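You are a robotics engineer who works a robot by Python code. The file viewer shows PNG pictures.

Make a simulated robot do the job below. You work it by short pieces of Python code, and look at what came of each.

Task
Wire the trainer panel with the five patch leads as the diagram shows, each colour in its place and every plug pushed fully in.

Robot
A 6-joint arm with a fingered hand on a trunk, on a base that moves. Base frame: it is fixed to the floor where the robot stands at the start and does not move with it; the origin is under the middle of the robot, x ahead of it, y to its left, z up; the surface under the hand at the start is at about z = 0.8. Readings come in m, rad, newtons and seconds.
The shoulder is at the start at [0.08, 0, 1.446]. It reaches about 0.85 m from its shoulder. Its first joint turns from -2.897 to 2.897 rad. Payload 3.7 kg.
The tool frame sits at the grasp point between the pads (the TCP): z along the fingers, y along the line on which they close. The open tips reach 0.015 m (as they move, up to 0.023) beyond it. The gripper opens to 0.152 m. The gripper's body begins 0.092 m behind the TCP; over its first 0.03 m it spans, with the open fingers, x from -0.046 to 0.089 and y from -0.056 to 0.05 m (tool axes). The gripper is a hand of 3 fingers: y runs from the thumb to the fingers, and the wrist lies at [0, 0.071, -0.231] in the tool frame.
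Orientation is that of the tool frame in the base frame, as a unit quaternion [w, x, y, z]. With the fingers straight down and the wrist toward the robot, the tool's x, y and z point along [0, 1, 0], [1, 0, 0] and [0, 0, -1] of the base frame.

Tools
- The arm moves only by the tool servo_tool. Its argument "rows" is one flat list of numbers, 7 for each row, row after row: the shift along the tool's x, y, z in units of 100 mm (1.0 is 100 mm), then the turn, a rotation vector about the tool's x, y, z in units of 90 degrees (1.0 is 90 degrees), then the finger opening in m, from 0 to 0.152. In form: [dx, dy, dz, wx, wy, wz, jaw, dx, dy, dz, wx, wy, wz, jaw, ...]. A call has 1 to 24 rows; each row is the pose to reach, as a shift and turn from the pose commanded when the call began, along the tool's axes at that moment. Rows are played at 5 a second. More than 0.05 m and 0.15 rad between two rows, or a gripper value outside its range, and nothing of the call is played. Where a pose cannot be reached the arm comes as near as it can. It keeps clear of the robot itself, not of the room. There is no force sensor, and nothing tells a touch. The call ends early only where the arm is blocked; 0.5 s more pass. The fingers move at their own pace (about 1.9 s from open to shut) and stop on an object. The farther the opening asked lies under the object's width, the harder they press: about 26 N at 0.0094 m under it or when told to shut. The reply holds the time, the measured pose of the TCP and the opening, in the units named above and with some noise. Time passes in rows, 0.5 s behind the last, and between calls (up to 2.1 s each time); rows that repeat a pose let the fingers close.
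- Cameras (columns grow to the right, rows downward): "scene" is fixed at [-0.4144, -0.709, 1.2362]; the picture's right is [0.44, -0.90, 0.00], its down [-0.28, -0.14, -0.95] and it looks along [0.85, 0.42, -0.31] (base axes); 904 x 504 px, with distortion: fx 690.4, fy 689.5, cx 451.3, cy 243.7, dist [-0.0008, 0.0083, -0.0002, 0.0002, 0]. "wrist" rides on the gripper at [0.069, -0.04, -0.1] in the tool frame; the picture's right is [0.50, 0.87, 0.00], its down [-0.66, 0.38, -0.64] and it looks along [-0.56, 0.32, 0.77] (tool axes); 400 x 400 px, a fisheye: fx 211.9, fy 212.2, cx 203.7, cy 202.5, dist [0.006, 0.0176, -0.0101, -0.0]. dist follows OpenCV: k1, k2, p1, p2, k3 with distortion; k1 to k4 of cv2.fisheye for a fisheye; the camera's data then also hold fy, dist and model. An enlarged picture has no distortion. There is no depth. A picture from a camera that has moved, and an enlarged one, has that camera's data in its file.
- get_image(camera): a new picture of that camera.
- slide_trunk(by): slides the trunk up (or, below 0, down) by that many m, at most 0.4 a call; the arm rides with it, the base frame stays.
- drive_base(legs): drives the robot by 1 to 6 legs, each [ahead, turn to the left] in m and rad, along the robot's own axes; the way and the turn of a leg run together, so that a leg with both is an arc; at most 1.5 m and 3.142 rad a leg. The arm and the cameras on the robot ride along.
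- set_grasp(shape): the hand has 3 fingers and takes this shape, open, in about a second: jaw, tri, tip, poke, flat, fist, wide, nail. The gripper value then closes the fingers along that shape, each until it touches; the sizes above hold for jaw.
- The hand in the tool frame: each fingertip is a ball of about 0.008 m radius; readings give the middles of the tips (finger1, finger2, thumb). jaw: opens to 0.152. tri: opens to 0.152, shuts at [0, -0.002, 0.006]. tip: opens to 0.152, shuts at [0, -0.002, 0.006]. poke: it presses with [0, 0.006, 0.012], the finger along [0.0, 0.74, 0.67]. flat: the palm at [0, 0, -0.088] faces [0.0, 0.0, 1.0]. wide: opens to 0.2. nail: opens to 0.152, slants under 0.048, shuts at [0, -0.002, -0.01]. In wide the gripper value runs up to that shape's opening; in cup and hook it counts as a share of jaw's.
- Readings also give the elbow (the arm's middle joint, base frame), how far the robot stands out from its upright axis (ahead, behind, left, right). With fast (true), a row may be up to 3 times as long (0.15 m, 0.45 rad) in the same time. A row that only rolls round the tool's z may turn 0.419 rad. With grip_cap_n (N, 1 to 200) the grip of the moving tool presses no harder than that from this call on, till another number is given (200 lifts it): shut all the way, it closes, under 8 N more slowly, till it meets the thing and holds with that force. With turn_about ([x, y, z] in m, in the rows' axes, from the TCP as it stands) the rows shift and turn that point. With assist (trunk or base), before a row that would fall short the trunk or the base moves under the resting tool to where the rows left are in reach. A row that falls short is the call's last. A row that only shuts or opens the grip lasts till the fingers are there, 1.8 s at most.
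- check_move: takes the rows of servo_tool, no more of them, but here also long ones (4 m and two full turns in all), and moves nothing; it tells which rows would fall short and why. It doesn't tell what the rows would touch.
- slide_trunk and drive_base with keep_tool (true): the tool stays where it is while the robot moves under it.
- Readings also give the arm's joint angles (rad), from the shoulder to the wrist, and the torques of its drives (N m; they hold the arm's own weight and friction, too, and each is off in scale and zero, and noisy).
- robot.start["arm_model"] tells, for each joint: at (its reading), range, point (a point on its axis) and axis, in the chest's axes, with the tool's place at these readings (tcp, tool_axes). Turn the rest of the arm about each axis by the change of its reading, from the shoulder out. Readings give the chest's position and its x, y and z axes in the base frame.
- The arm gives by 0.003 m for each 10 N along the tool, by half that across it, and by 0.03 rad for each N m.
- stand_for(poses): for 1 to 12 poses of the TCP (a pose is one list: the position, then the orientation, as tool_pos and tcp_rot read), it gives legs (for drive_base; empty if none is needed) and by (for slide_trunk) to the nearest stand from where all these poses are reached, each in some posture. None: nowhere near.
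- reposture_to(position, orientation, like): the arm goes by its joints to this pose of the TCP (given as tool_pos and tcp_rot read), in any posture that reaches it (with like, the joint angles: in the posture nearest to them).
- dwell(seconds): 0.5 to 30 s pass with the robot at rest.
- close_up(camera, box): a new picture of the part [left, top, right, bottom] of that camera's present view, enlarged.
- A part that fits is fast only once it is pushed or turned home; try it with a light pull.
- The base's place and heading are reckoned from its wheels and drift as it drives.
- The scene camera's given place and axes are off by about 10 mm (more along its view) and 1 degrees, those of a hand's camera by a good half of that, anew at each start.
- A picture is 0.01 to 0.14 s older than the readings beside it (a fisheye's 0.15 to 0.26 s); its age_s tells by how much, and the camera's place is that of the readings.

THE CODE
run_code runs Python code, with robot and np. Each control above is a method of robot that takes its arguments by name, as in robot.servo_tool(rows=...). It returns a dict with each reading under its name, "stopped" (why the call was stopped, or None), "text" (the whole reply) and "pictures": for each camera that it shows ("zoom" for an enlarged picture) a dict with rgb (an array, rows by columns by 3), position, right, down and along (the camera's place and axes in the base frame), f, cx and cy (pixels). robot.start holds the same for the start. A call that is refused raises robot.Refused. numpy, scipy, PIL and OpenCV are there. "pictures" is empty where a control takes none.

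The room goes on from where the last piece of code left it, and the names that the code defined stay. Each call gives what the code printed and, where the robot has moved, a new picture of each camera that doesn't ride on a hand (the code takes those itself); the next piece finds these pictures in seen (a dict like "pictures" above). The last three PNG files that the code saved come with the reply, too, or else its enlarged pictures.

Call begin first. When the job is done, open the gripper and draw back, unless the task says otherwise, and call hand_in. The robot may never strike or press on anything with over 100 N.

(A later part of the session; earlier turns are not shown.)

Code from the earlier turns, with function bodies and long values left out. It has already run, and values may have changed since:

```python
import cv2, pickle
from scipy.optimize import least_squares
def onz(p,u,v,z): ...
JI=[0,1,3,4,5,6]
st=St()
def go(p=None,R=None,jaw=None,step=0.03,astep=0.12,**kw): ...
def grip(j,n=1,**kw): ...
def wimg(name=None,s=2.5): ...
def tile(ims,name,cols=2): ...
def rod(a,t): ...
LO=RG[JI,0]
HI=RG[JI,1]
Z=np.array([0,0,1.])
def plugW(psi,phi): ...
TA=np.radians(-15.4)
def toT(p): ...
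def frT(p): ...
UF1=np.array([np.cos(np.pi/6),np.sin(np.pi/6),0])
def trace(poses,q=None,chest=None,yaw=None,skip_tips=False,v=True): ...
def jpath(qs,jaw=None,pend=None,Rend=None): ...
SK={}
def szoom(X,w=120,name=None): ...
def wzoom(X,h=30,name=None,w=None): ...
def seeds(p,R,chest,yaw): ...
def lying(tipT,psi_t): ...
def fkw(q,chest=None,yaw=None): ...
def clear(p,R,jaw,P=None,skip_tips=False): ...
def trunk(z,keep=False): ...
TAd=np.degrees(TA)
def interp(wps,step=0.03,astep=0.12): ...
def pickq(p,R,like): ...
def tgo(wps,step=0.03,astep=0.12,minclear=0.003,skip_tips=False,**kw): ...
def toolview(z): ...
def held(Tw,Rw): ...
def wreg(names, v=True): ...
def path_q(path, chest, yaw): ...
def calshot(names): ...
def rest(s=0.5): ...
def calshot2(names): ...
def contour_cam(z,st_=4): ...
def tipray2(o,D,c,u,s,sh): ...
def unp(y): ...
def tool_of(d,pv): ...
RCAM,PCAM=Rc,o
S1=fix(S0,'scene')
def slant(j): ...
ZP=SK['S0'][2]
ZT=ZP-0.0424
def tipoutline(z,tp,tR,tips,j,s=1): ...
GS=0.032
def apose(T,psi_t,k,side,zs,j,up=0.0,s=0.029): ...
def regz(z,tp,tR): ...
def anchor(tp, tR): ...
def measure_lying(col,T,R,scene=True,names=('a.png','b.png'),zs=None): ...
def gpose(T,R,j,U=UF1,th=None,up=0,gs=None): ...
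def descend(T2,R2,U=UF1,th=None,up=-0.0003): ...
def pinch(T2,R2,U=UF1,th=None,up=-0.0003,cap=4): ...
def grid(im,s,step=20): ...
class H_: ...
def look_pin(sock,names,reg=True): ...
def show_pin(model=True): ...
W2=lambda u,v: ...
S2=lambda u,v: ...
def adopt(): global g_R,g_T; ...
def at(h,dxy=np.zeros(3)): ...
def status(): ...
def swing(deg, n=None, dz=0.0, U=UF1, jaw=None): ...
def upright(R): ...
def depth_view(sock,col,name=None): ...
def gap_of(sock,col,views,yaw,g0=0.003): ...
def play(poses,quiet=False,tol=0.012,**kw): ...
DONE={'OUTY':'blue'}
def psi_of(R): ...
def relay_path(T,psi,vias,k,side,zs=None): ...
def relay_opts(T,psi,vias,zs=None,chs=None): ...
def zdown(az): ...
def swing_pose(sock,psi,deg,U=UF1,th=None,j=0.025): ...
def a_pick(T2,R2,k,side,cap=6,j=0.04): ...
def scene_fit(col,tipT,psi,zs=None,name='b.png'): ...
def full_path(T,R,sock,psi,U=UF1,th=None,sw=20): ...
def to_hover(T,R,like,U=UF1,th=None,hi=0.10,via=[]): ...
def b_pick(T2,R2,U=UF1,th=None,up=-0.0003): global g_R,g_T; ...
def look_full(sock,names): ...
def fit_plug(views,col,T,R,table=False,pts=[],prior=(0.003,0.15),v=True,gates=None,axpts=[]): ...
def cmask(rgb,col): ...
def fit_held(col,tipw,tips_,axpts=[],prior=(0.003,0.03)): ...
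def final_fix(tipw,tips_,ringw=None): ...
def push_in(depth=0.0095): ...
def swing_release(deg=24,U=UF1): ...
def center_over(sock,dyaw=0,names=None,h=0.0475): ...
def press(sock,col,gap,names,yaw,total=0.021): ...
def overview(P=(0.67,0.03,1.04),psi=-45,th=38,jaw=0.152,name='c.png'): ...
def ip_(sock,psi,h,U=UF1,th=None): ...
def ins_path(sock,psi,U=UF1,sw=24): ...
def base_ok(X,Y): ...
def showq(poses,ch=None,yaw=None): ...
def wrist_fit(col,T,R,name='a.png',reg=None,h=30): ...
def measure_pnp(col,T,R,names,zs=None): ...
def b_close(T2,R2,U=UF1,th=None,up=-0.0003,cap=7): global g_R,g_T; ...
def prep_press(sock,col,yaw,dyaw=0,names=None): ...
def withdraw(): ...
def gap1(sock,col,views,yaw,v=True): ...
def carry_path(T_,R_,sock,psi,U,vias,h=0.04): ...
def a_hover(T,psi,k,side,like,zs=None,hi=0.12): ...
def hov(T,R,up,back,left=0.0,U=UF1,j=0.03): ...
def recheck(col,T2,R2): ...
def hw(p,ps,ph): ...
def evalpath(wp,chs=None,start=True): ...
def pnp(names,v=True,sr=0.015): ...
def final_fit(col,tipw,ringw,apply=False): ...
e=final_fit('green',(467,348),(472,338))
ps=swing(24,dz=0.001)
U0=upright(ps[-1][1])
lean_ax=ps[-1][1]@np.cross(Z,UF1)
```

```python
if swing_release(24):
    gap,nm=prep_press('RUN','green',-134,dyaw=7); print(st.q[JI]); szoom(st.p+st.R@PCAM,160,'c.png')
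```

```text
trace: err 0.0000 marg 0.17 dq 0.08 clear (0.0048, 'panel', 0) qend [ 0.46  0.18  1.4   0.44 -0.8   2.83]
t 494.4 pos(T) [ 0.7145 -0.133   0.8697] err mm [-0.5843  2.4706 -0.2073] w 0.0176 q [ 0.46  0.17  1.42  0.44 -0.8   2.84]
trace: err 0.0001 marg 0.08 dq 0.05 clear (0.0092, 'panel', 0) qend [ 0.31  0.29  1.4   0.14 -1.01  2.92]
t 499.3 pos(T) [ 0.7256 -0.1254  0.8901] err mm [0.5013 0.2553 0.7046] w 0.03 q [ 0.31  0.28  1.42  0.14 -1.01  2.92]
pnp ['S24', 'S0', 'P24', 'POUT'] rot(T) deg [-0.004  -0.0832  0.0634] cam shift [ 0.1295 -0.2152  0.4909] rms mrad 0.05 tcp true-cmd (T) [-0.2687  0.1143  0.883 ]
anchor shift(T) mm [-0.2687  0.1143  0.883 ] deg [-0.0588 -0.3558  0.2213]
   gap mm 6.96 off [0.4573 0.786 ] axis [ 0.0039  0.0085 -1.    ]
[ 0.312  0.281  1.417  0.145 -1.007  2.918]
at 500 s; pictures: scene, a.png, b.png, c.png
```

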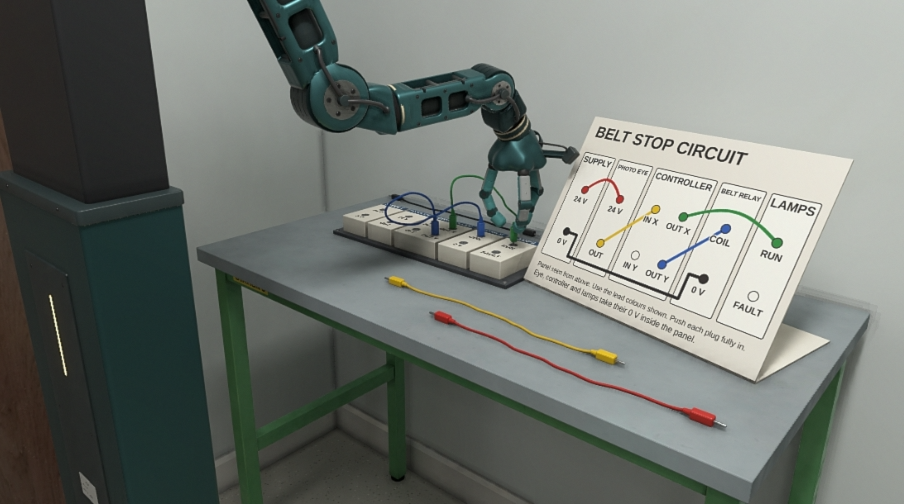

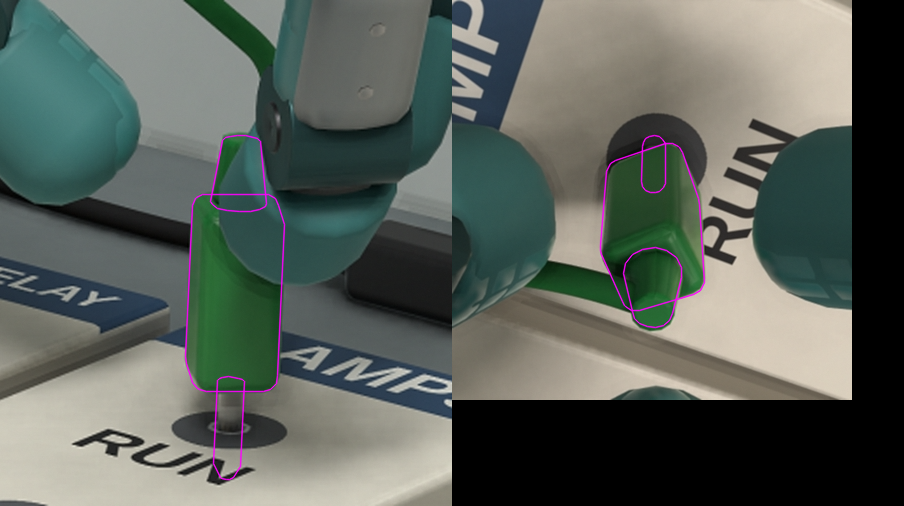

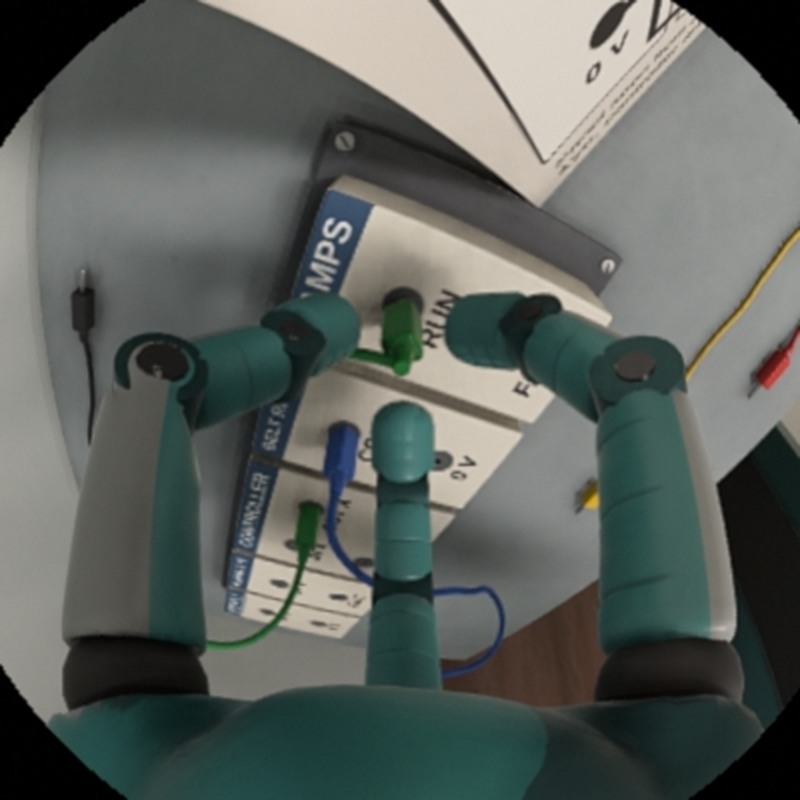

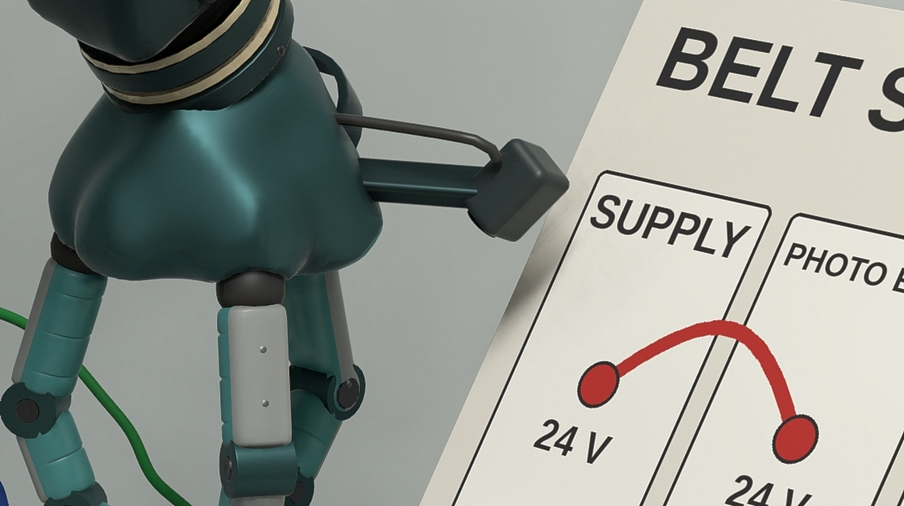

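```python
p0=SK['RUN']+Z*(0.0413+gap); go(p0,st.R,0.022,step=0.003,quiet=True); ims=[]
for j in (0.022,0.014,0.008):
    grip(j,2,quiet=True); rest(); ims+=[cv2.resize(wzoom(SK['RUN']+Z*0.04,50)['rgb'],(506,506)),szoom(SK['RUN']+Z*0.035,90)['rgb'][:,200:706]]
tile([ims[0],ims[2],ims[4],ims[1],ims[3],ims[5]],'a.png',cols=3); status()
```

```text
meas-cmd [ 0.5013  0.2553 -0.4565] tips [ 10.9   5.8   5.9 -11.3   6.    5.9  -0.3 -13.    6.8] tq [0.08, 10.15, -0.17, 4.33, 0.15, 0.52, -0.08]
at 505 s; pictures: scene, a.png
```

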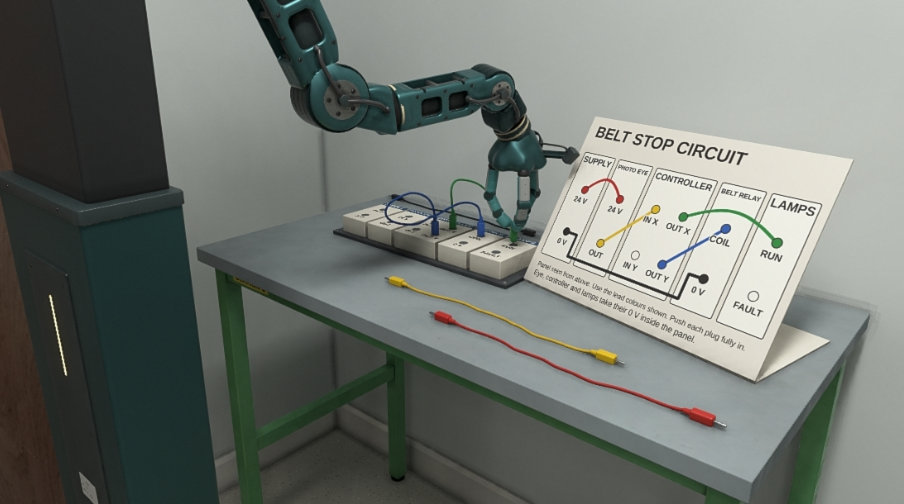

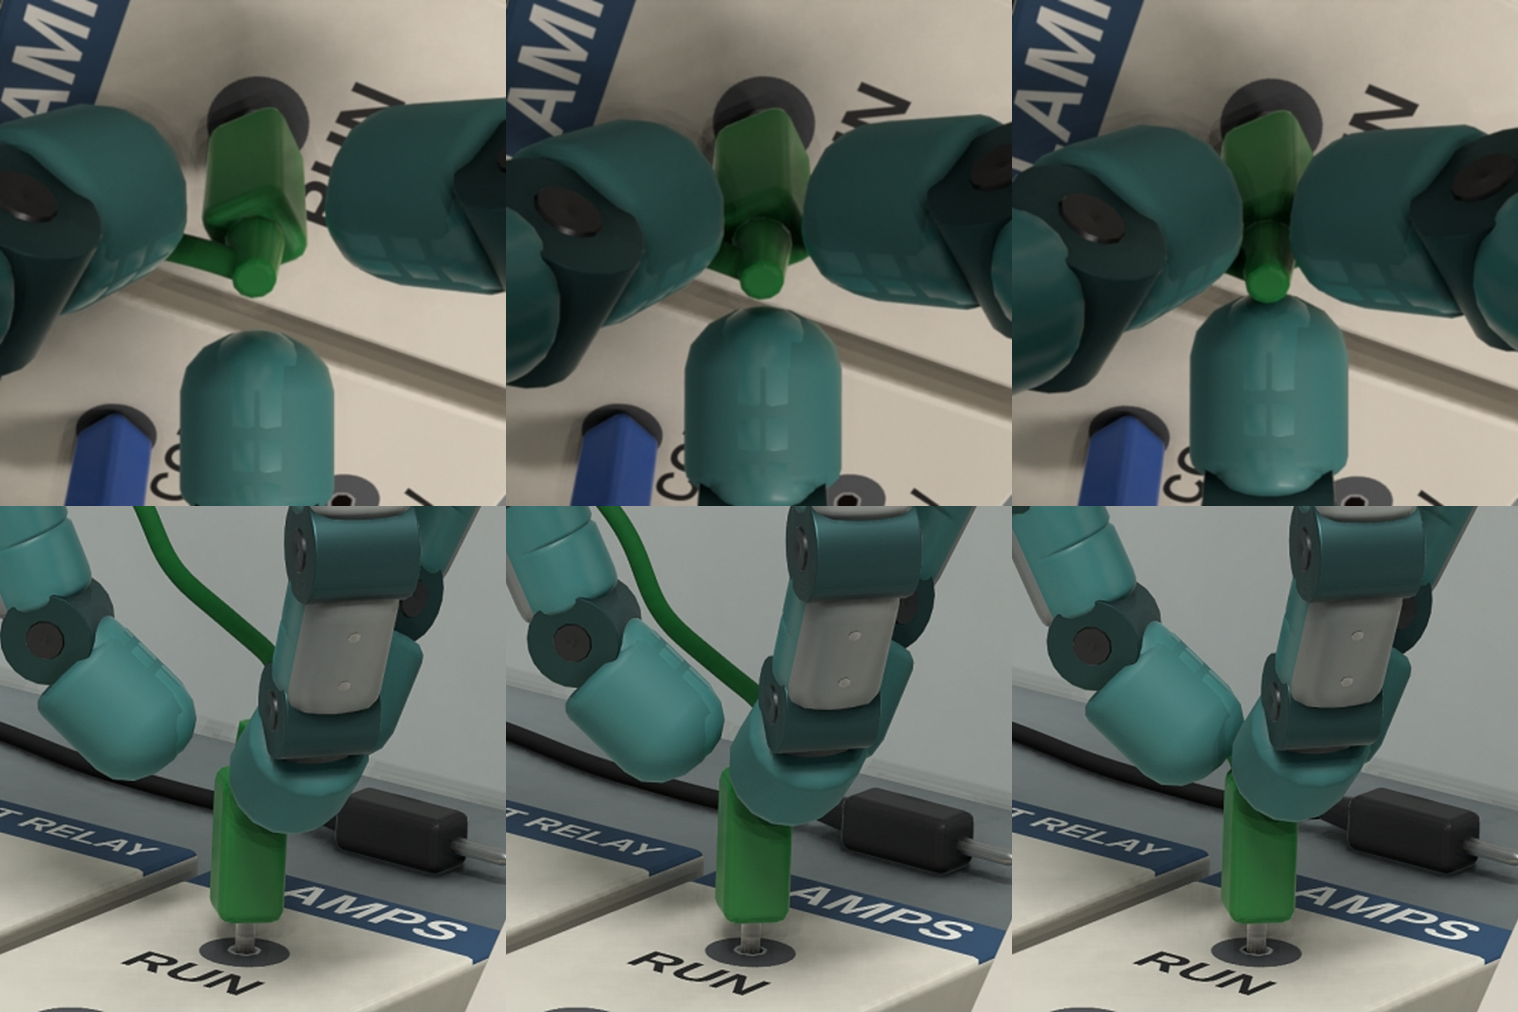

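```python
T,R=press('RUN','green',gap,nm,-134); gap1('RUN','green',[szoom(SK['RUN']+Z*0.02,70)],-134); w=wimg('b.png',2)
```

```text
tips [ 7.   4.7  6.5 -8.2  5.1  6.5  0.8 -6.3  6. ]
  cmd 12.0 moved 5.8 dtq [ 0.9 -3.6 -2.  -0.2 -0.2 -0.2] side [0.914  1.9672]
  cmd 17.0 moved 6.0 dtq [ 0.1 -5.7 -4.3 -0.6 -0.4 -0.2] side [1.0632 1.8007]
  cmd 22.0 moved 6.2 dtq [ 0.8 -8.1 -5.8 -0.7 -0.4 -0.3] side [1.4054 1.687 ]
pnp ['S0', 'P24', 'POUT'] rot(T) deg [0.0103 0.0093 0.0257] cam shift [ 0.187  -0.7333 -0.0826] rms mrad 0.03 tcp true-cmd (T) [ 0.2743  0.0741 -0.3359]
   gap mm 0.59 off [0.0639 0.4611] axis [-0.0004 -0.0116 -0.9999]
RUN green gap 0.75 yaw -134 off [-0.0124  0.6245] n [236] rms 0.23
at 515 s; pictures: scene, a.png, b.png
```

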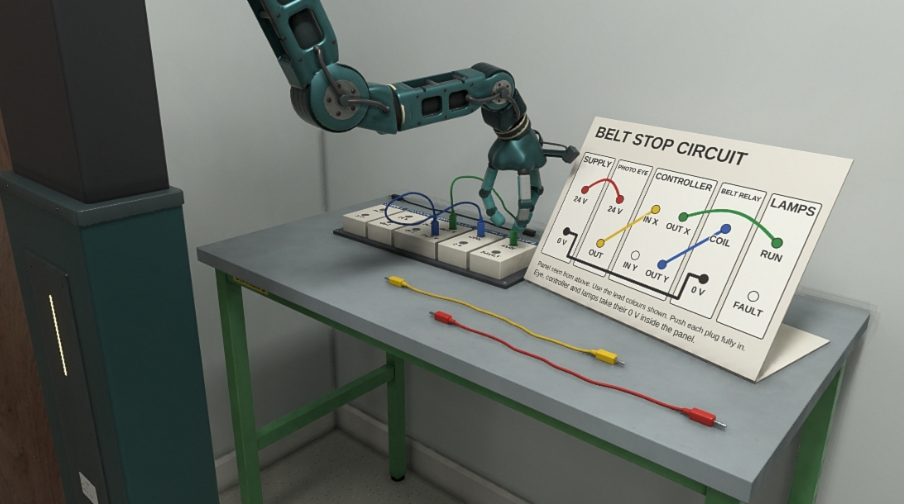

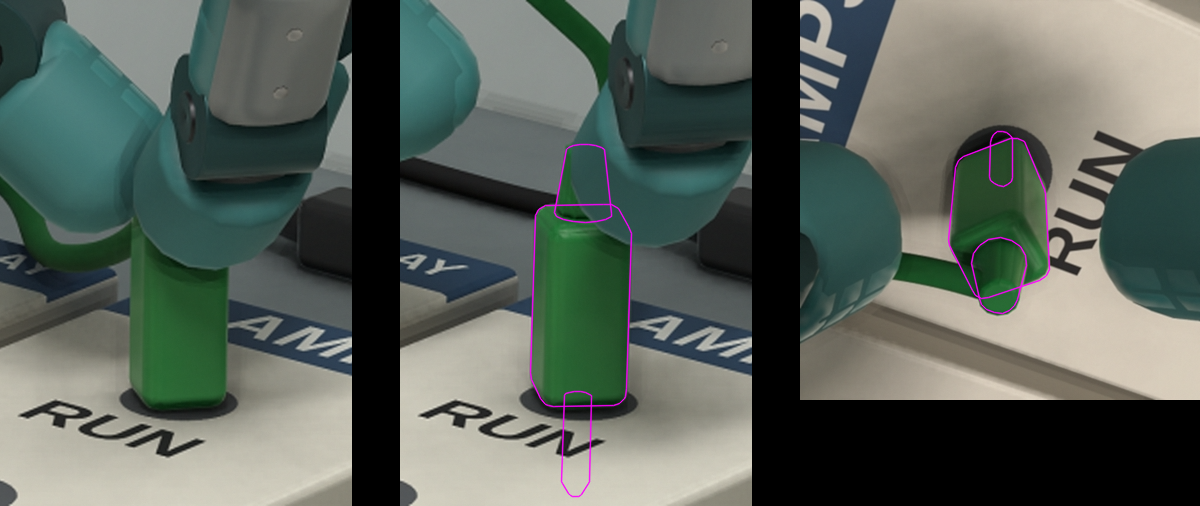

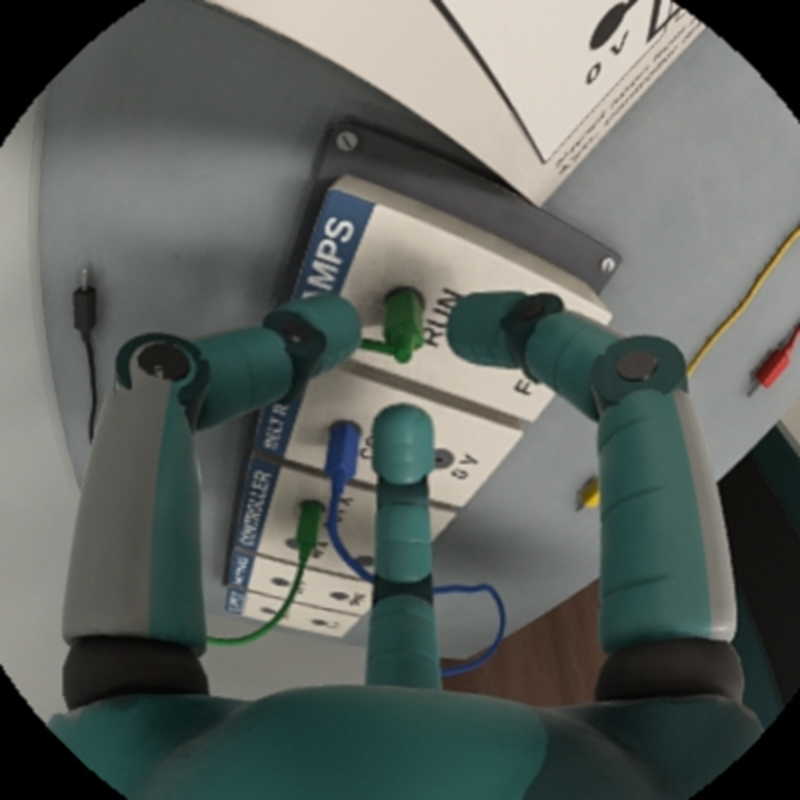

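```python
DONE['RUN']='green'
tgo([(st.p+Z*0.035,st.R,0.03),(st.p+Z*0.12+frT([-0.02,0.02,0]),st.R,0.03)],step=0.012)
w=overview((0.64,0.03,1.06),psi=-10,name='a.png')
szoom(frT([0.66,0.0,0.88]),330,'b.png')
```

```text
trace: err 0.0037 marg 0.00 dq 0.05 clear (0.0228, 'diagram', 19) qend [ 0.27  0.29  1.87  0.1  -1.47  3.  ]
not played
trace: err 0.0000 marg 0.14 dq 0.11 clear (0.03, 'diagram', 19) qend [ 0.02 -0.26  2.42  0.51 -1.12  2.06]
t 518.1 pos(T) [0.6412 0.0321 1.0579] err mm [ 1.679   1.6811 -2.1   ] w 0.1516 q [ 0.01 -0.26  2.43  0.49 -1.12  2.08]
at 519 s; pictures: scene, a.png, b.png
```

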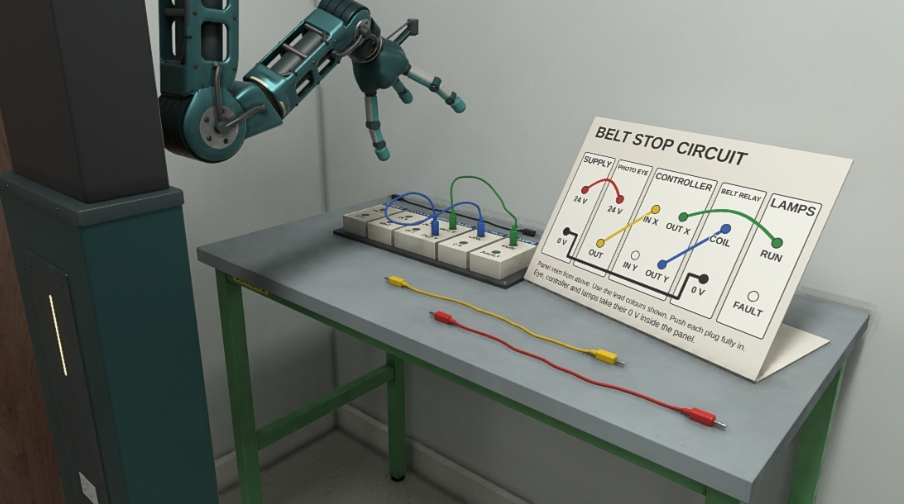

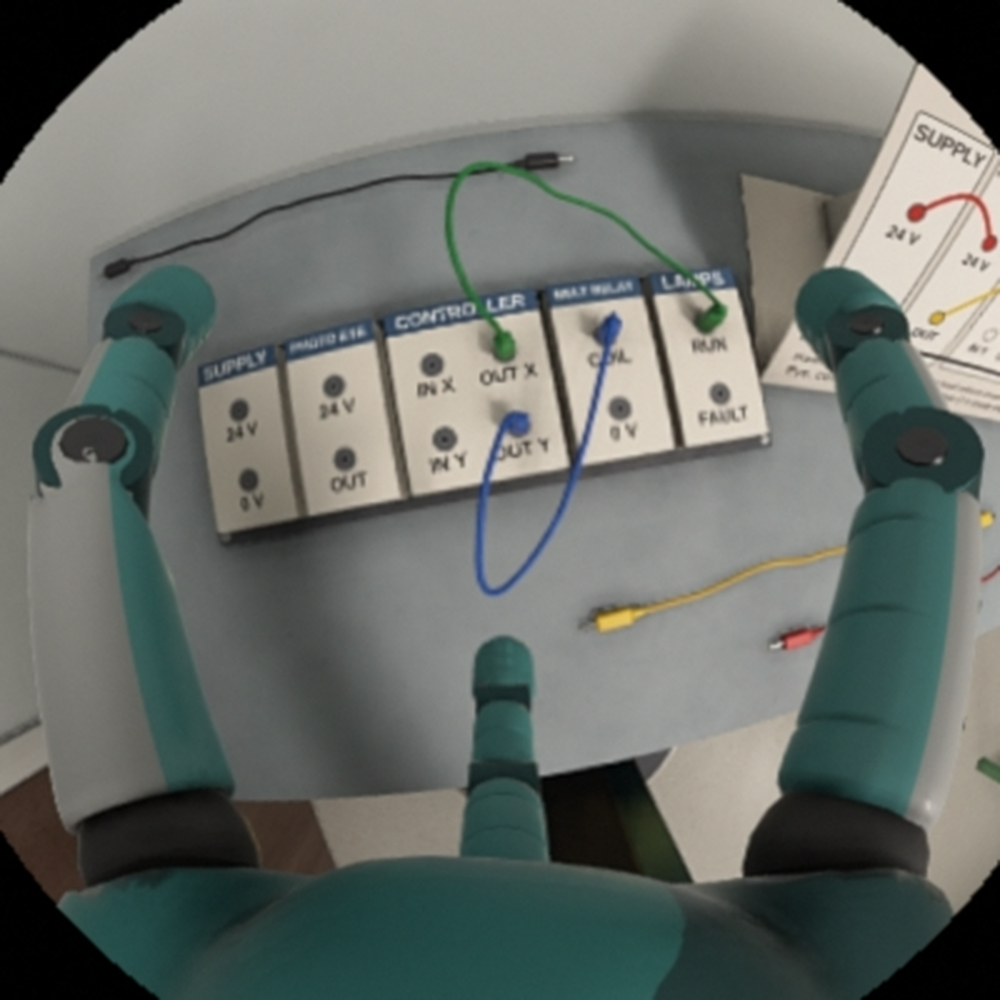

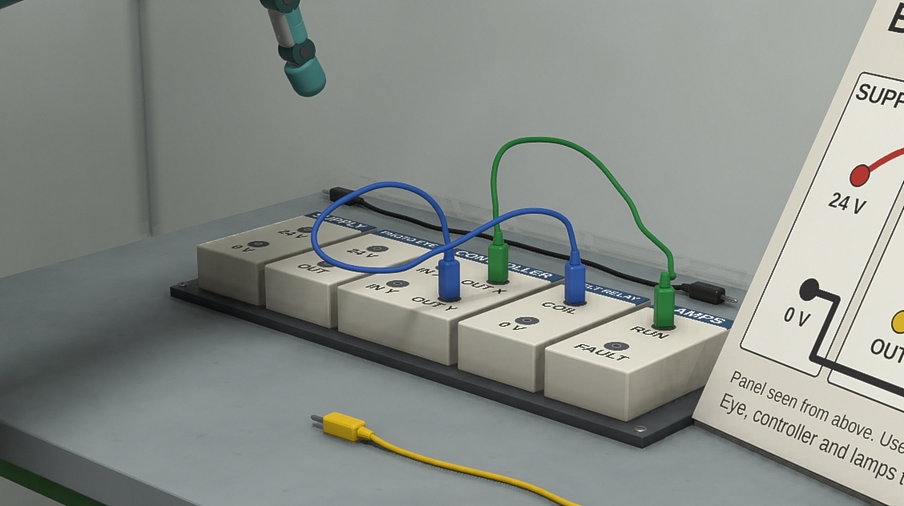

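```python
YAW={'OUTY':-70,'COIL':-67,'OUTX':-68,'RUN':-134}
for s_ in DONE: gap1(s_,DONE[s_],[szoom(SK[s_]+Z*0.02,70)],YAW[s_])
def rmap(kind,U,ds,czs,rels):
    for d in ds:
        print(kind,'d',d)
        for r_ in rels:
            out=[]
            for cz in czs:
                ch=frT([0.2,0,cz])
                if kind=='pick':
                    T_,R_=lying((0.2+d+0.03*np.cos(np.radians(r_)),0.03*np.sin(np.radians(r_))),r_); pth=[gpose(T_,R_,0.03,U),gpose(T_,R_,0.03,U,up=0.03,gs=GS+0.02)]
                else:
                    SK['tmp']=frT([0.2+d,0,ZP]); pth=[ip_('tmp',r_,0.03,U),ip_('tmp',r_,-0.008,U),swing_pose('tmp',r_,12,U),swing_pose('tmp',r_,24,U)]; SK.pop('tmp')
                for m,dq,Q in path_q(pth,ch,TA):
                    if m>0.04 and dq<1.0: out.append('%.2f:%.2f(%.1f,%.1f,%.1f)'%(cz,m,Q[0][3],Q[0][4],Q[0][5]))
            if out: print('  ',r_,' '.join(out))
rmap('pick',UF1,(0.36,0.46),(1.25,1.33,1.40,1.47),range(-165,181,15))
rmap('ins',UF1,(0.52,),(1.25,1.33,1.40,1.47),range(-165,181,15))
```

```text
OUTY blue gap 0.69 yaw -70 off [-0.0165  0.0792] n [55] rms 0.20
COIL blue gap 0.47 yaw -67 off [-0.0149  0.5609] n [118] rms 0.35
OUTX green gap 0.86 yaw -69 off [-0.0018  0.0013] n [178] rms 0.10
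RUN green gap 0.71 yaw -134 off [-0.0127  0.5792] n [183] rms 0.24
pick d 0.36
   -165 1.40:0.26(-0.6,-1.7,-2.3)
   -150 1.33:0.06(-0.7,-1.9,-2.7) 1.40:0.29(-0.7,-1.6,-2.5)
   -135 1.33:0.09(-0.8,-1.8,-2.9) 1.40:0.29(-0.7,-1.6,-2.7)
   -120 1.40:0.13(-0.8,-1.5,-2.8) 1.47:0.33(-0.8,-1.2,-2.5)
   -105 1.25:0.10(-0.8,-1.8,2.9) 1.47:0.18(-0.8,-1.2,-2.7)
   -90 1.25:0.19(-0.7,-1.7,2.7) 1.33:0.05(-0.7,-1.5,2.9)
   -75 1.25:0.30(-0.6,-1.6,2.6) 1.33:0.23(-0.7,-1.3,2.8) 1.40:0.05(-0.7,-1.1,2.9)
   -60 1.25:0.17(-0.5,-1.4,2.4) 1.33:0.43(-0.5,-1.1,2.5) 1.40:0.27(-0.6,-0.9,2.7) 1.47:0.09(2.3,0.7,-0.2) 1.47:0.06(-0.8,-0.7,2.9)
   -45 1.25:0.06(-0.3,-1.2,2.1) 1.33:0.34(-0.3,-0.9,2.2) 1.40:0.11(2.8,0.7,-0.9) 1.40:0.61(-0.4,-0.7,2.3) 1.47:0.29(2.6,0.5,-0.7) 1.47:0.42(-0.6,-0.5,2.5)
   -30 1.33:0.29(0.2,-0.9,1.5) 1.40:0.57(0.2,-0.6,1.4) 1.47:0.42(0.4,-0.4,1.2)
   -15 1.33:0.28(0.6,-1.1,0.7) 1.40:0.56(0.7,-0.9,0.5) 1.47:0.17(-2.3,0.7,-2.8) 1.47:0.64(0.9,-0.7,0.3)
   0 1.33:0.31(0.8,-1.5,0.3) 1.40:0.57(0.8,-1.3,0.1) 1.47:0.71(0.8,-1.1,-0.1)
   15 1.33:0.05(0.8,-1.8,0.0) 1.40:0.24(0.7,-1.6,-0.1) 1.47:0.44(0.7,-1.4,-0.3)
   30 1.47:0.24(0.6,-1.6,-0.5)
   45 1.47:0.12(0.5,-1.7,-0.7)
   60 1.47:0.07(0.4,-1.8,-0.9)
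   75 1.47:0.07(0.3,-1.8,-1.1)
   180 1.40:0.12(-0.5,-1.7,-2.1)
pick d 0.46
   -165 1.25:0.08(-0.7,-1.9,-2.6)
   -150 1.25:0.09(-0.7,-1.9,-2.8)
   -135 1.33:0.21(-0.7,-1.6,-2.8)
   -120 1.40:0.18(-0.8,-1.2,-2.7)
   -105 1.25:0.13(-0.7,-1.7,2.9)
   -90 1.25:0.34(-0.7,-1.6,2.7) 1.33:0.15(-0.7,-1.3,2.9)
   -75 1.25:0.43(-0.5,-1.5,2.4) 1.33:0.40(-0.6,-1.2,2.6) 1.40:0.22(-0.7,-1.0,2.8) 1.47:0.08(2.3,0.7,-0.1)
   -60 1.25:0.40(-0.4,-1.4,2.2) 1.33:0.65(-0.4,-1.1,2.3) 1.40:0.55(-0.5,-0.8,2.4) 1.47:0.24(2.5,0.6,-0.4) 1.47:0.31(-0.7,-0.6,2.7)
   -45 1.25:0.28(-0.1,-1.3,1.8) 1.33:0.53(-0.1,-1.0,1.9) 1.40:0.75(-0.2,-0.7,1.9) 1.47:0.47(-0.2,-0.4,2.0)
   -30 1.25:0.20(0.2,-1.3,1.4) 1.33:0.46(0.2,-1.0,1.4) 1.40:0.73(0.3,-0.7,1.3) 1.47:0.52(0.5,-0.5,1.1)
   -15 1.25:0.18(0.5,-1.4,1.0) 1.33:0.45(0.5,-1.2,0.9) 1.40:0.72(0.6,-0.9,0.7) 1.47:0.15(-2.3,0.7,-2.7) 1.47:0.78(0.8,-0.7,0.5)
   0 1.25:0.23(0.7,-1.7,0.7) 1.33:0.48(0.7,-1.4,0.5) 1.40:0.68(0.8,-1.2,0.3) 1.47:0.87(0.8,-1.0,0.1)
   15 1.33:0.19(0.8,-1.7,0.2) 1.40:0.39(0.8,-1.5,0.0) 1.47:0.59(0.8,-1.3,-0.2)
   30 1.40:0.17(0.7,-1.7,-0.2) 1.47:0.39(0.7,-1.5,-0.4)
   45 1.47:0.28(0.6,-1.5,-0.7)
ins d 0.52
   -165 1.25:0.23(-0.4,-1.2,-2.2) 1.33:0.45(-0.5,-0.9,-2.0) 1.40:0.66(-0.6,-0.7,-1.8) 1.47:0.05(2.3,0.5,1.6) 1.47:0.49(-0.9,-0.5,-1.5)
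   -150 1.25:0.25(0.0,-1.2,-2.5) 1.33:0.45(0.0,-0.8,-2.5) 1.40:0.43(0.0,-0.6,-2.6) 1.47:0.21(0.1,-0.3,-2.6)
   -135 1.25:0.07(0.4,-1.2,-2.9)
   -120 1.47:0.14(-2.0,0.8,-0.7) 1.47:0.15(1.1,-0.8,2.4)
   -105 1.25:0.04(1.0,-1.5,3.0) 1.33:0.22(1.0,-1.3,2.7) 1.40:0.36(1.1,-1.2,2.5) 1.47:0.51(1.2,-1.1,2.2)
   -90 1.25:0.23(1.1,-1.6,2.8) 1.33:0.47(1.1,-1.5,2.5) 1.40:0.62(1.1,-1.4,2.3)
   -75 1.25:0.24(1.2,-1.8,2.6) 1.33:0.34(1.2,-1.7,2.3) 1.40:0.19(1.2,-1.5,2.1)
   -60 1.25:0.10(1.2,-1.9,2.4) 1.33:0.21(1.1,-1.8,2.1)
   135 1.40:0.12(-1.2,-1.9,-0.9) 1.47:0.25(-1.1,-1.8,-0.6)
   150 1.33:0.13(-1.2,-1.8,-1.3) 1.40:0.30(-1.2,-1.7,-1.0) 1.47:0.46(-1.2,-1.5,-0.8)
   165 1.25:0.12(-1.1,-1.6,-1.7) 1.33:0.31(-1.1,-1.5,-1.4) 1.40:0.49(-1.1,-1.4,-1.2) 1.47:0.67(-1.2,-1.3,-1.0)
   180 1.25:0.27(-0.8,-1.4,-1.9) 1.33:0.49(-0.9,-1.2,-1.7) 1.40:0.69(-1.0,-1.0,-1.4) 1.47:0.88(-1.1,-0.9,-1.1)
at 519 s; pictures: 1333_zoom.png, 1334_zoom.png, 1335_zoom.png
```

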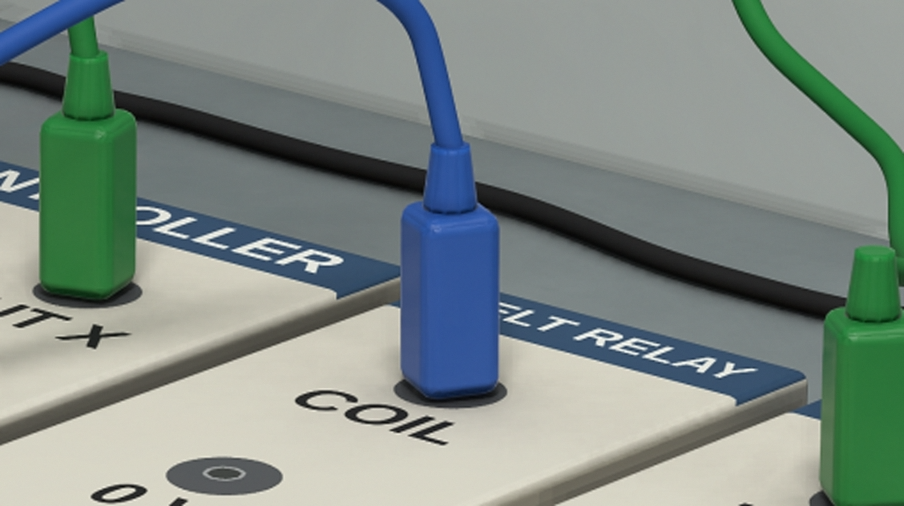

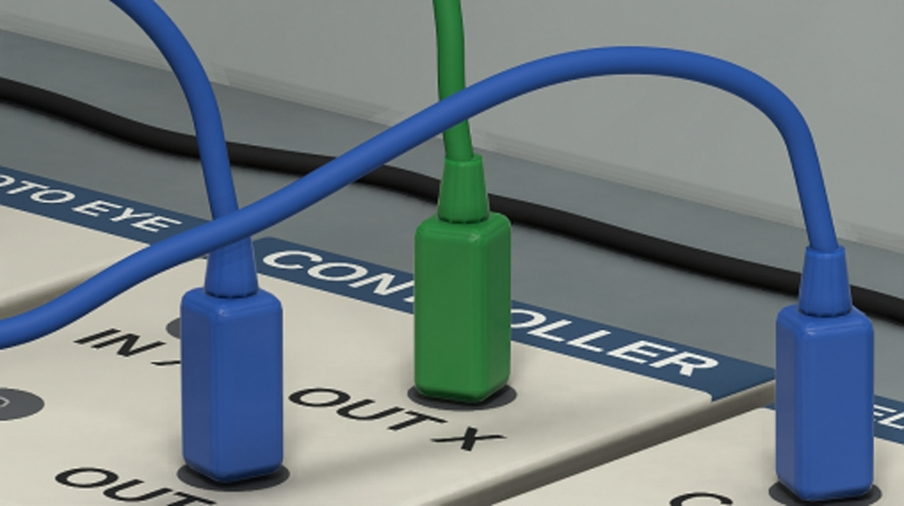

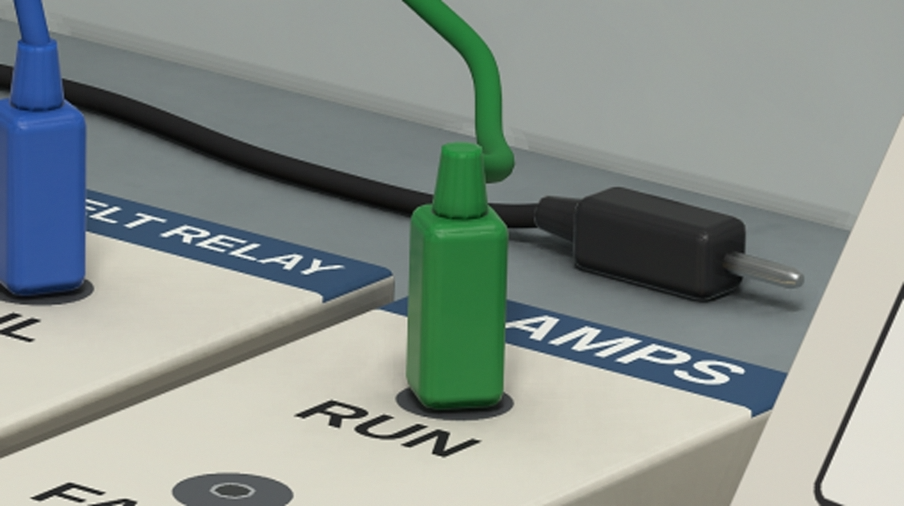

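```python
def scene_pick(col,z,tip_uv,back_uv,zs=None):
    zs=ZT if zs is None else zs
    tip=toT(onz(z,*tip_uv,zs+0.006)); bk=toT(onz(z,*back_uv,zs+0.006)); ps=np.degrees(np.arctan2(*(tip-bk)[[1,0]])); print(tip,ps)
    return scene_fit(col,tip,ps,zs)
Tr,Rr=scene_pick('red',S1,(430,313),(452,321))
Ty,Ry=scene_fit('yellow',(0.53,-0.03),85,name='a.png')
relay_opts(Tr,psi_of(Rr),[(0.47,0.0,90,0.03),(0.47,0.15,88,0.03),(0.535,0.315,85,0.02),(0.535,0.315,85,0.0)],chs=[frT([x,y,z]) for x,y in ((0.2,0.005),(0.14,0.005),(0.2,0.1),(0.14,0.1)) for z in (1.40,1.47)])
```

```text
[ 0.475  -0.1573  0.8055] 91.82374117756541
fit n [149] rms mm 0.25 tip(T) [ 0.4768 -0.1545  0.8055] psi_t 90.0 a(T) [0.0002 1.     0.    ]
fit n [132] rms mm 0.29 tip(T) [ 0.5271 -0.0042  0.8055] psi_t 92.9 a(T) [-0.0497  0.9988  0.    ]
[0.2  0.   1.47] 0 1 (0.033, 'table', 2) (0.23, array([ 0.65, -0.26,  1.87, -0.3 , -0.97, -2.66]), array([-0.99,  0.47,  0.69, -0.58, -1.58, -0.9 ]))
[0.2  0.   1.47] 1 1 (0.033, 'table', 2) (0.09, array([ 0.98,  0.  ,  1.61,  0.65, -1.9 ,  1.24]), array([-0.8 ,  0.08,  1.29,  0.16, -0.69,  2.89]))
[0.14 0.01 1.4 ] 0 1 (0.033, 'table', 2) (0.12, array([ 0.51, -0.1 ,  1.99, -0.35, -1.28, -2.61]), array([-0.88,  0.5 ,  0.93, -0.63, -1.74, -1.14]))
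[0.14 0.01 1.47] 1 1 (0.033, 'table', 2) (0.22, array([ 0.84,  0.11,  1.48,  0.68, -1.79,  1.34]), array([-0.68,  0.22,  1.1 ,  0.29, -0.66,  2.69]))
[0.2  0.1  1.47] 1 1 (0.033, 'table', 2) (0.09, array([ 1.12,  0.26,  1.28,  0.6 , -1.92,  1.07]), array([-0.54, -0.1 ,  1.5 ,  0.39, -0.78,  2.52]))
[0.14 0.1  1.4 ] 0 1 (0.033, 'table', 2) (0.14, array([ 0.78,  0.06,  1.81, -0.18, -1.2 , -2.87]), array([-0.72,  0.25,  1.33, -0.68, -1.76, -1.36]))
[0.14 0.1  1.47] 0 1 (0.033, 'table', 2) (0.2, array([ 0.78,  0.05,  1.55, -0.21, -0.94, -2.81]), array([-0.72,  0.32,  0.95, -0.67, -1.51, -1.17]))
[0.14 0.1  1.47] 1 1 (0.033, 'table', 2) (0.21, array([ 0.99,  0.36,  1.12,  0.63, -1.8 ,  1.15]), array([-0.43,  0.06,  1.32,  0.46, -0.8 ,  2.39]))
at 519 s; pictures: b.png, a.png
```

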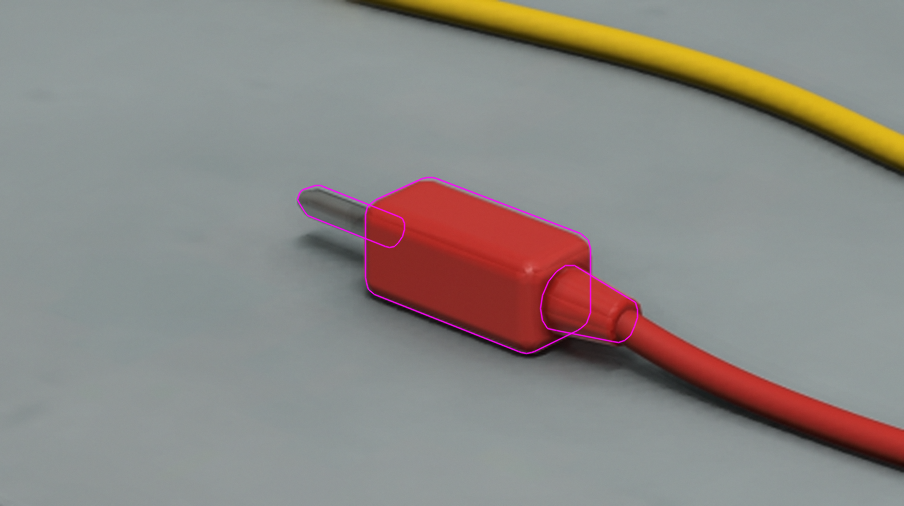

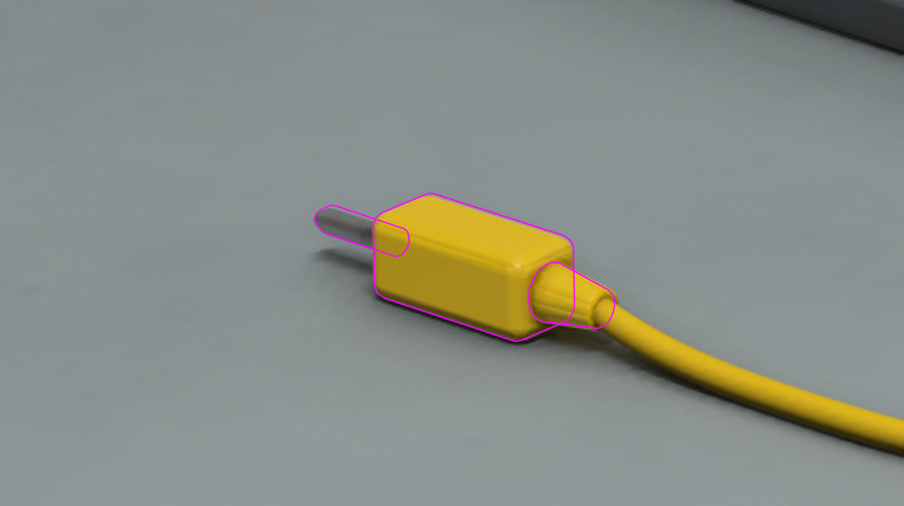

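```python
def evalB(T_,R_,vias,sock,psi,ch,U=UF1,pr=True):
    w=[gpose(T_,R_,0.03,U,up=0.02,gs=GS+0.022),gpose(T_,R_,0.03,U),gpose(T_,R_,0.0,U,up=0.015)]+[gpose(frT(p),plugW(ps+TAd,ph),0,U) for p,ps,ph in vias]+[ip_(sock,psi,0.04,U),ip_(sock,psi,-0.008,U),swing_pose(sock,psi,24,U)]
    pth=interp(w,0.05,0.15); best=-9
    for m,dq,Q in path_q(pth,ch,TA):
        M=np.minimum(Q-LO,HI-Q); M[:,2]=np.minimum(Q[:,2]-0.35,HI[2]-Q[:,2]); i,j=np.unravel_index(M.argmin(),M.shape)
        if m>-0.3 and dq<1:
            best=max(best,m)
            if pr: print(' ',np.round(toT(ch),2),sock,psi,'marg %.2f dq %.2f'%(m,dq),'worst j%d at %d/%d'%(j+1,i,len(Q)),np.round(toT(pth[i][0]),2),np.round(Q[i],2),'start',np.round(Q[0],2),'end',np.round(Q[-1],2))
    return best
T_,R_=lying((0.535,0.315),85)
for x,y in ((0.202,0.005),(0.2,0.1)):
  for cz in (1.44,1.475):
    for vias in ([((0.56,0.31,0.86),85,10),((0.64,0.28,0.92),110,45),((0.72,0.20,0.94),140,75)],[((0.55,0.31,0.85),85,0),((0.58,0.28,0.90),120,30),((0.68,0.20,0.93),150,70)]):
        evalB(T_,R_,vias,'P24',155,frT([x,y,cz]))
```

```text
[0.2  0.   1.44] P24 155 marg -0.28 dq 0.29 worst j5 at 9/22 [0.64 0.27 0.95] [-0.61  0.69  0.96 -0.1  -2.29 -0.35] start [-0.31  0.08  1.27  0.64 -1.76 -0.42] end [-0.54  0.45  1.01 -0.82 -1.68 -1.04]
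  [0.2  0.   1.44] P24 155 marg -0.28 dq 0.29 worst j5 at 10/23 [0.61 0.25 0.93] [-0.59  0.51  1.22 -0.16 -2.29 -0.7 ] start [-0.31  0.08  1.27  0.64 -1.76 -0.42] end [-0.54  0.45  1.01 -0.82 -1.68 -1.04]
  [0.2  0.   1.48] P24 155 marg -0.13 dq 0.44 worst j5 at 8/22 [0.63 0.27 0.94] [-0.57  0.59  0.96  0.05 -2.13 -0.28] start [-0.31  0.13  1.06  0.63 -1.63 -0.51] end [-0.54  0.51  0.77 -0.81 -1.56 -0.91]
  [0.2  0.   1.48] P24 155 marg -0.15 dq 0.44 worst j5 at 10/23 [0.61 0.25 0.93] [-0.59  0.52  1.08 -0.14 -2.16 -0.67] start [-0.31  0.13  1.06  0.63 -1.63 -0.51] end [-0.54  0.51  0.77 -0.81 -1.56 -0.91]
  [0.2  0.1  1.48] P24 155 marg -0.27 dq 0.29 worst j5 at 9/22 [0.64 0.27 0.95] [-0.43  0.52  1.15 -0.23 -2.27 -0.57] start [ 0.    0.09  1.11  0.48 -1.8  -0.76] end [-0.33  0.34  1.06 -0.85 -1.49 -1.13]
  [0.2  0.1  1.48] P24 155 marg -0.22 dq 0.29 worst j5 at 9/23 [0.59 0.26 0.93] [-0.36  0.36  1.29 -0.13 -2.23 -0.86] start [ 0.    0.09  1.11  0.48 -1.8  -0.76] end [-0.33  0.34  1.06 -0.85 -1.49 -1.13]
at 519 s; pictures: none, as the robot has not moved
```

```python
def wrist_path(q0,keys,gT,gR,chest=None,yaw=None,n=8,jaw=0.0,pr=False,ref=0.03):
    # keys: list of (point (T frame) for the plug's middle, (q4,q5,q6)); returns poses and joints
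    gm=gT-gR[:,0]*ref; p,R,P=fkw(q0,chest,yaw); c0=p+R@gm; w0=np.array(q0[3:]); q=np.array(q0,float); out=[]; Q=[]
    for pt,w1 in keys:
        c1=frT(pt); w1=np.array(w1); m=max(n,int(np.linalg.norm(c1-c0)/0.015),int(np.abs(w1-w0).sum()/0.07))
        for t in np.linspace(0,1,m+1)[1:]:
            c=c0+(c1-c0)*t; w=w0+(w1-w0)*t
            def f(x):
                p,R,P=fkw(np.r_[x,w],chest,yaw); return p+R@gm-c
            s=least_squares(f,q[:3],bounds=([-2.8,-1.1,0.3],[2.8,2.1,2.55])); q=np.r_[s.x,w]; p,R,P=fkw(q,chest,yaw); out.append((p,R,jaw)); Q.append(q)
            Rw=R@gR; a=toT(Rw[:,0]); nn=toT(Rw[:,2])
            if pr and (t==1 or len(out)%5==0): print('  ',np.round(toT(c),2),'err %.3f'%np.linalg.norm(s.fun),np.round(q,2),'a',np.round(a,2),'n',np.round(nn,2),clear(p,R,jaw,P))
        c0,w0=c1,w1
    return out,np.array(Q)
ch=frT([0.202,0.005,1.47]); p,Rh,_=gpose(T_,R_,0.0,up=0.015); gT=Rh.T@(T_+Z*0.015-p); gR=Rh.T@R_
q0=[q for q in seeds(p,Rh,ch,TA) if q[4]<0][0]; print(q0)
showq([ip_('P24',155,0.06),ip_('S24',160,0.06)],ch,TA)
out,Q=wrist_path(q0,[((0.56,0.29,0.88),(0.5,-1.7,-0.5)),((0.62,0.28,0.94),(-0.3,-1.8,-0.6)),((0.72,0.15,0.94),(-1.15,-1.72,-0.7))],gT,gR,ch,TA,pr=True)
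```

```text
[-0.3634  0.1687  0.9933  0.6534 -1.5804 -0.4905]
   [0.711 0.137 0.934] [array([-0.71,  0.32,  1.14, -1.12, -1.74, -0.75])]
   [0.71  0.209 0.934] [array([-0.83,  0.45,  0.92, -1.1 , -1.73, -0.66])]
   [0.55 0.29 0.86] err 0.000 [-0.39  0.11  1.26  0.56 -1.66 -0.5 ] a [-0.01  1.   -0.01] n [-0.17  0.01  0.99] (0.0551, 'table', 12)
   [0.56 0.29 0.88] err 0.000 [-0.41  0.1   1.39  0.5  -1.7  -0.5 ] a [-0.06  1.   -0.03] n [-0.26  0.01  0.97] (0.066, 'panel', 7)
   [0.57 0.29 0.89] err 0.000 [-0.45  0.09  1.48  0.39 -1.71 -0.51] a [-0.12  0.99 -0.11] n [-0.37  0.06  0.93] (0.0706, 'panel', 7)
   [0.59 0.29 0.91] err 0.000 [-0.57  0.09  1.63  0.1  -1.75 -0.55] a [-0.2   0.92 -0.33] n [-0.6   0.15  0.78] (0.0803, 'panel', 12)
   [0.61 0.28 0.93] err 0.000 [-0.7   0.11  1.7  -0.19 -1.79 -0.59] a [-0.2   0.82 -0.54] n [-0.77  0.21  0.6 ] (0.0875, 'panel', 12)
   [0.62 0.28 0.94] err 0.000 [-0.74  0.13  1.71 -0.3  -1.8  -0.6 ] a [-0.18  0.77 -0.62] n [-0.82  0.24  0.53] (0.0928, 'panel', 12)
   [0.64 0.25 0.94] err 0.000 [-0.76  0.13  1.68 -0.48 -1.78 -0.62] a [-0.1   0.67 -0.74] n [-0.87  0.3   0.39] (0.0878, 'panel', 12)
   [0.68 0.21 0.94] err 0.000 [-0.78  0.17  1.55 -0.79 -1.75 -0.66] a [ 0.01  0.44 -0.9 ] n [-0.91  0.38  0.17] (0.0852, 'panel', 0)
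   [0.71 0.16 0.94] err 0.000 [-0.77  0.26  1.27 -1.09 -1.73 -0.69] a [ 0.07  0.1  -0.99] n [-0.92  0.39 -0.03] (0.0814, 'panel', 0)
   [0.72 0.15 0.94] err 0.000 [-0.76  0.29  1.19 -1.15 -1.72 -0.7 ] a [ 0.08  0.02 -1.  ] n [-0.92  0.38 -0.06] (0.0809, 'panel', 0)
at 519 s; pictures: none, as the robot has not moved
```

```python
grip(0.045,1,quiet=True); trunk(1.47)
k,side=0,1
p,Rh,j=apose(Tr,psi_of(Rr),k,side,ZT,0.045,0.16); q1=pickq(p,Rh,[0.65,-0.26,1.87,-0.3,-0.97,-2.66]); print(q1)
ps=jpath([q1],0.045,p,Rh); trace(ps); print(np.round([toT(x[0]) for x in ps[::6]],2))
```

```text
base(T) [0.2018 0.0054 0.    ] yaw_t -0.0 chest z 1.4705 tcp(T) [0.6414 0.0309 1.0867] stopped None
[ 0.6374 -0.2405  2.2336 -0.2655 -1.3453 -2.76  ]
trace: err 0.0000 marg 0.15 dq 0.12 clear (0.1494, 'panel', 12) qend [ 0.64 -0.24  2.23 -0.27 -1.35 -2.76]
[[ 0.65  0.01  1.09]
 [ 0.68 -0.06  1.13]
 [ 0.69 -0.09  1.16]
 [ 0.69 -0.09  1.16]
 [ 0.67 -0.08  1.11]
 [ 0.62 -0.1   1.04]
 [ 0.53 -0.15  0.99]]
at 522 s; pictures: scene
```

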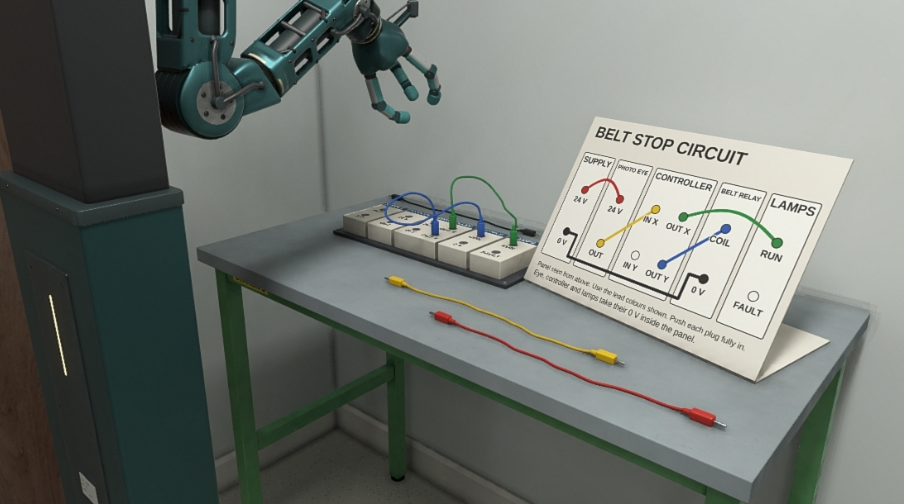

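```python
if play(ps) and tgo([apose(Tr,psi_of(Rr),k,side,ZT,0.045,0.02)],step=0.015):
    T2,R2=measure_lying('red',Tr,Rr)
```

```text
t 531.2 pos(T) [ 0.4796 -0.1832  0.976 ] err mm [-1.0788  0.5455  0.5046] w 0.0451 q [ 0.65 -0.24  2.24 -0.25 -1.35 -2.78]
trace: err 0.0000 marg 0.26 dq 0.06 clear (0.022, 'table', 0) qend [ 0.64 -0.25  1.7  -0.35 -0.83 -2.58]
t 533.6 pos(T) [ 0.4806 -0.1824  0.8387] err mm [0.122  1.0436 3.2046] w 0.0448 q [ 0.65 -0.25  1.71 -0.34 -0.84 -2.6 ]
fit n [130] rms mm 0.27 tip(T) [ 0.477  -0.1544  0.8055] psi_t 89.6 a(T) [0.0062 1.     0.    ]
hand off right/up mm [ 0.2885 -0.3853] n 132 rms 0.29
hand true-minus-read (T) mm [ 1.6801  1.1076 -1.2898] left over [ 0.1003 -0.0784  0.    ]
fit n [157] rms mm 0.17 tip(T) [ 0.4751 -0.1554  0.8068] psi_t 90.0 a(T) [0.0006 1.     0.    ]
axis z in command terms 0.8048
at 534 s; pictures: scene, b.png, a.png
```

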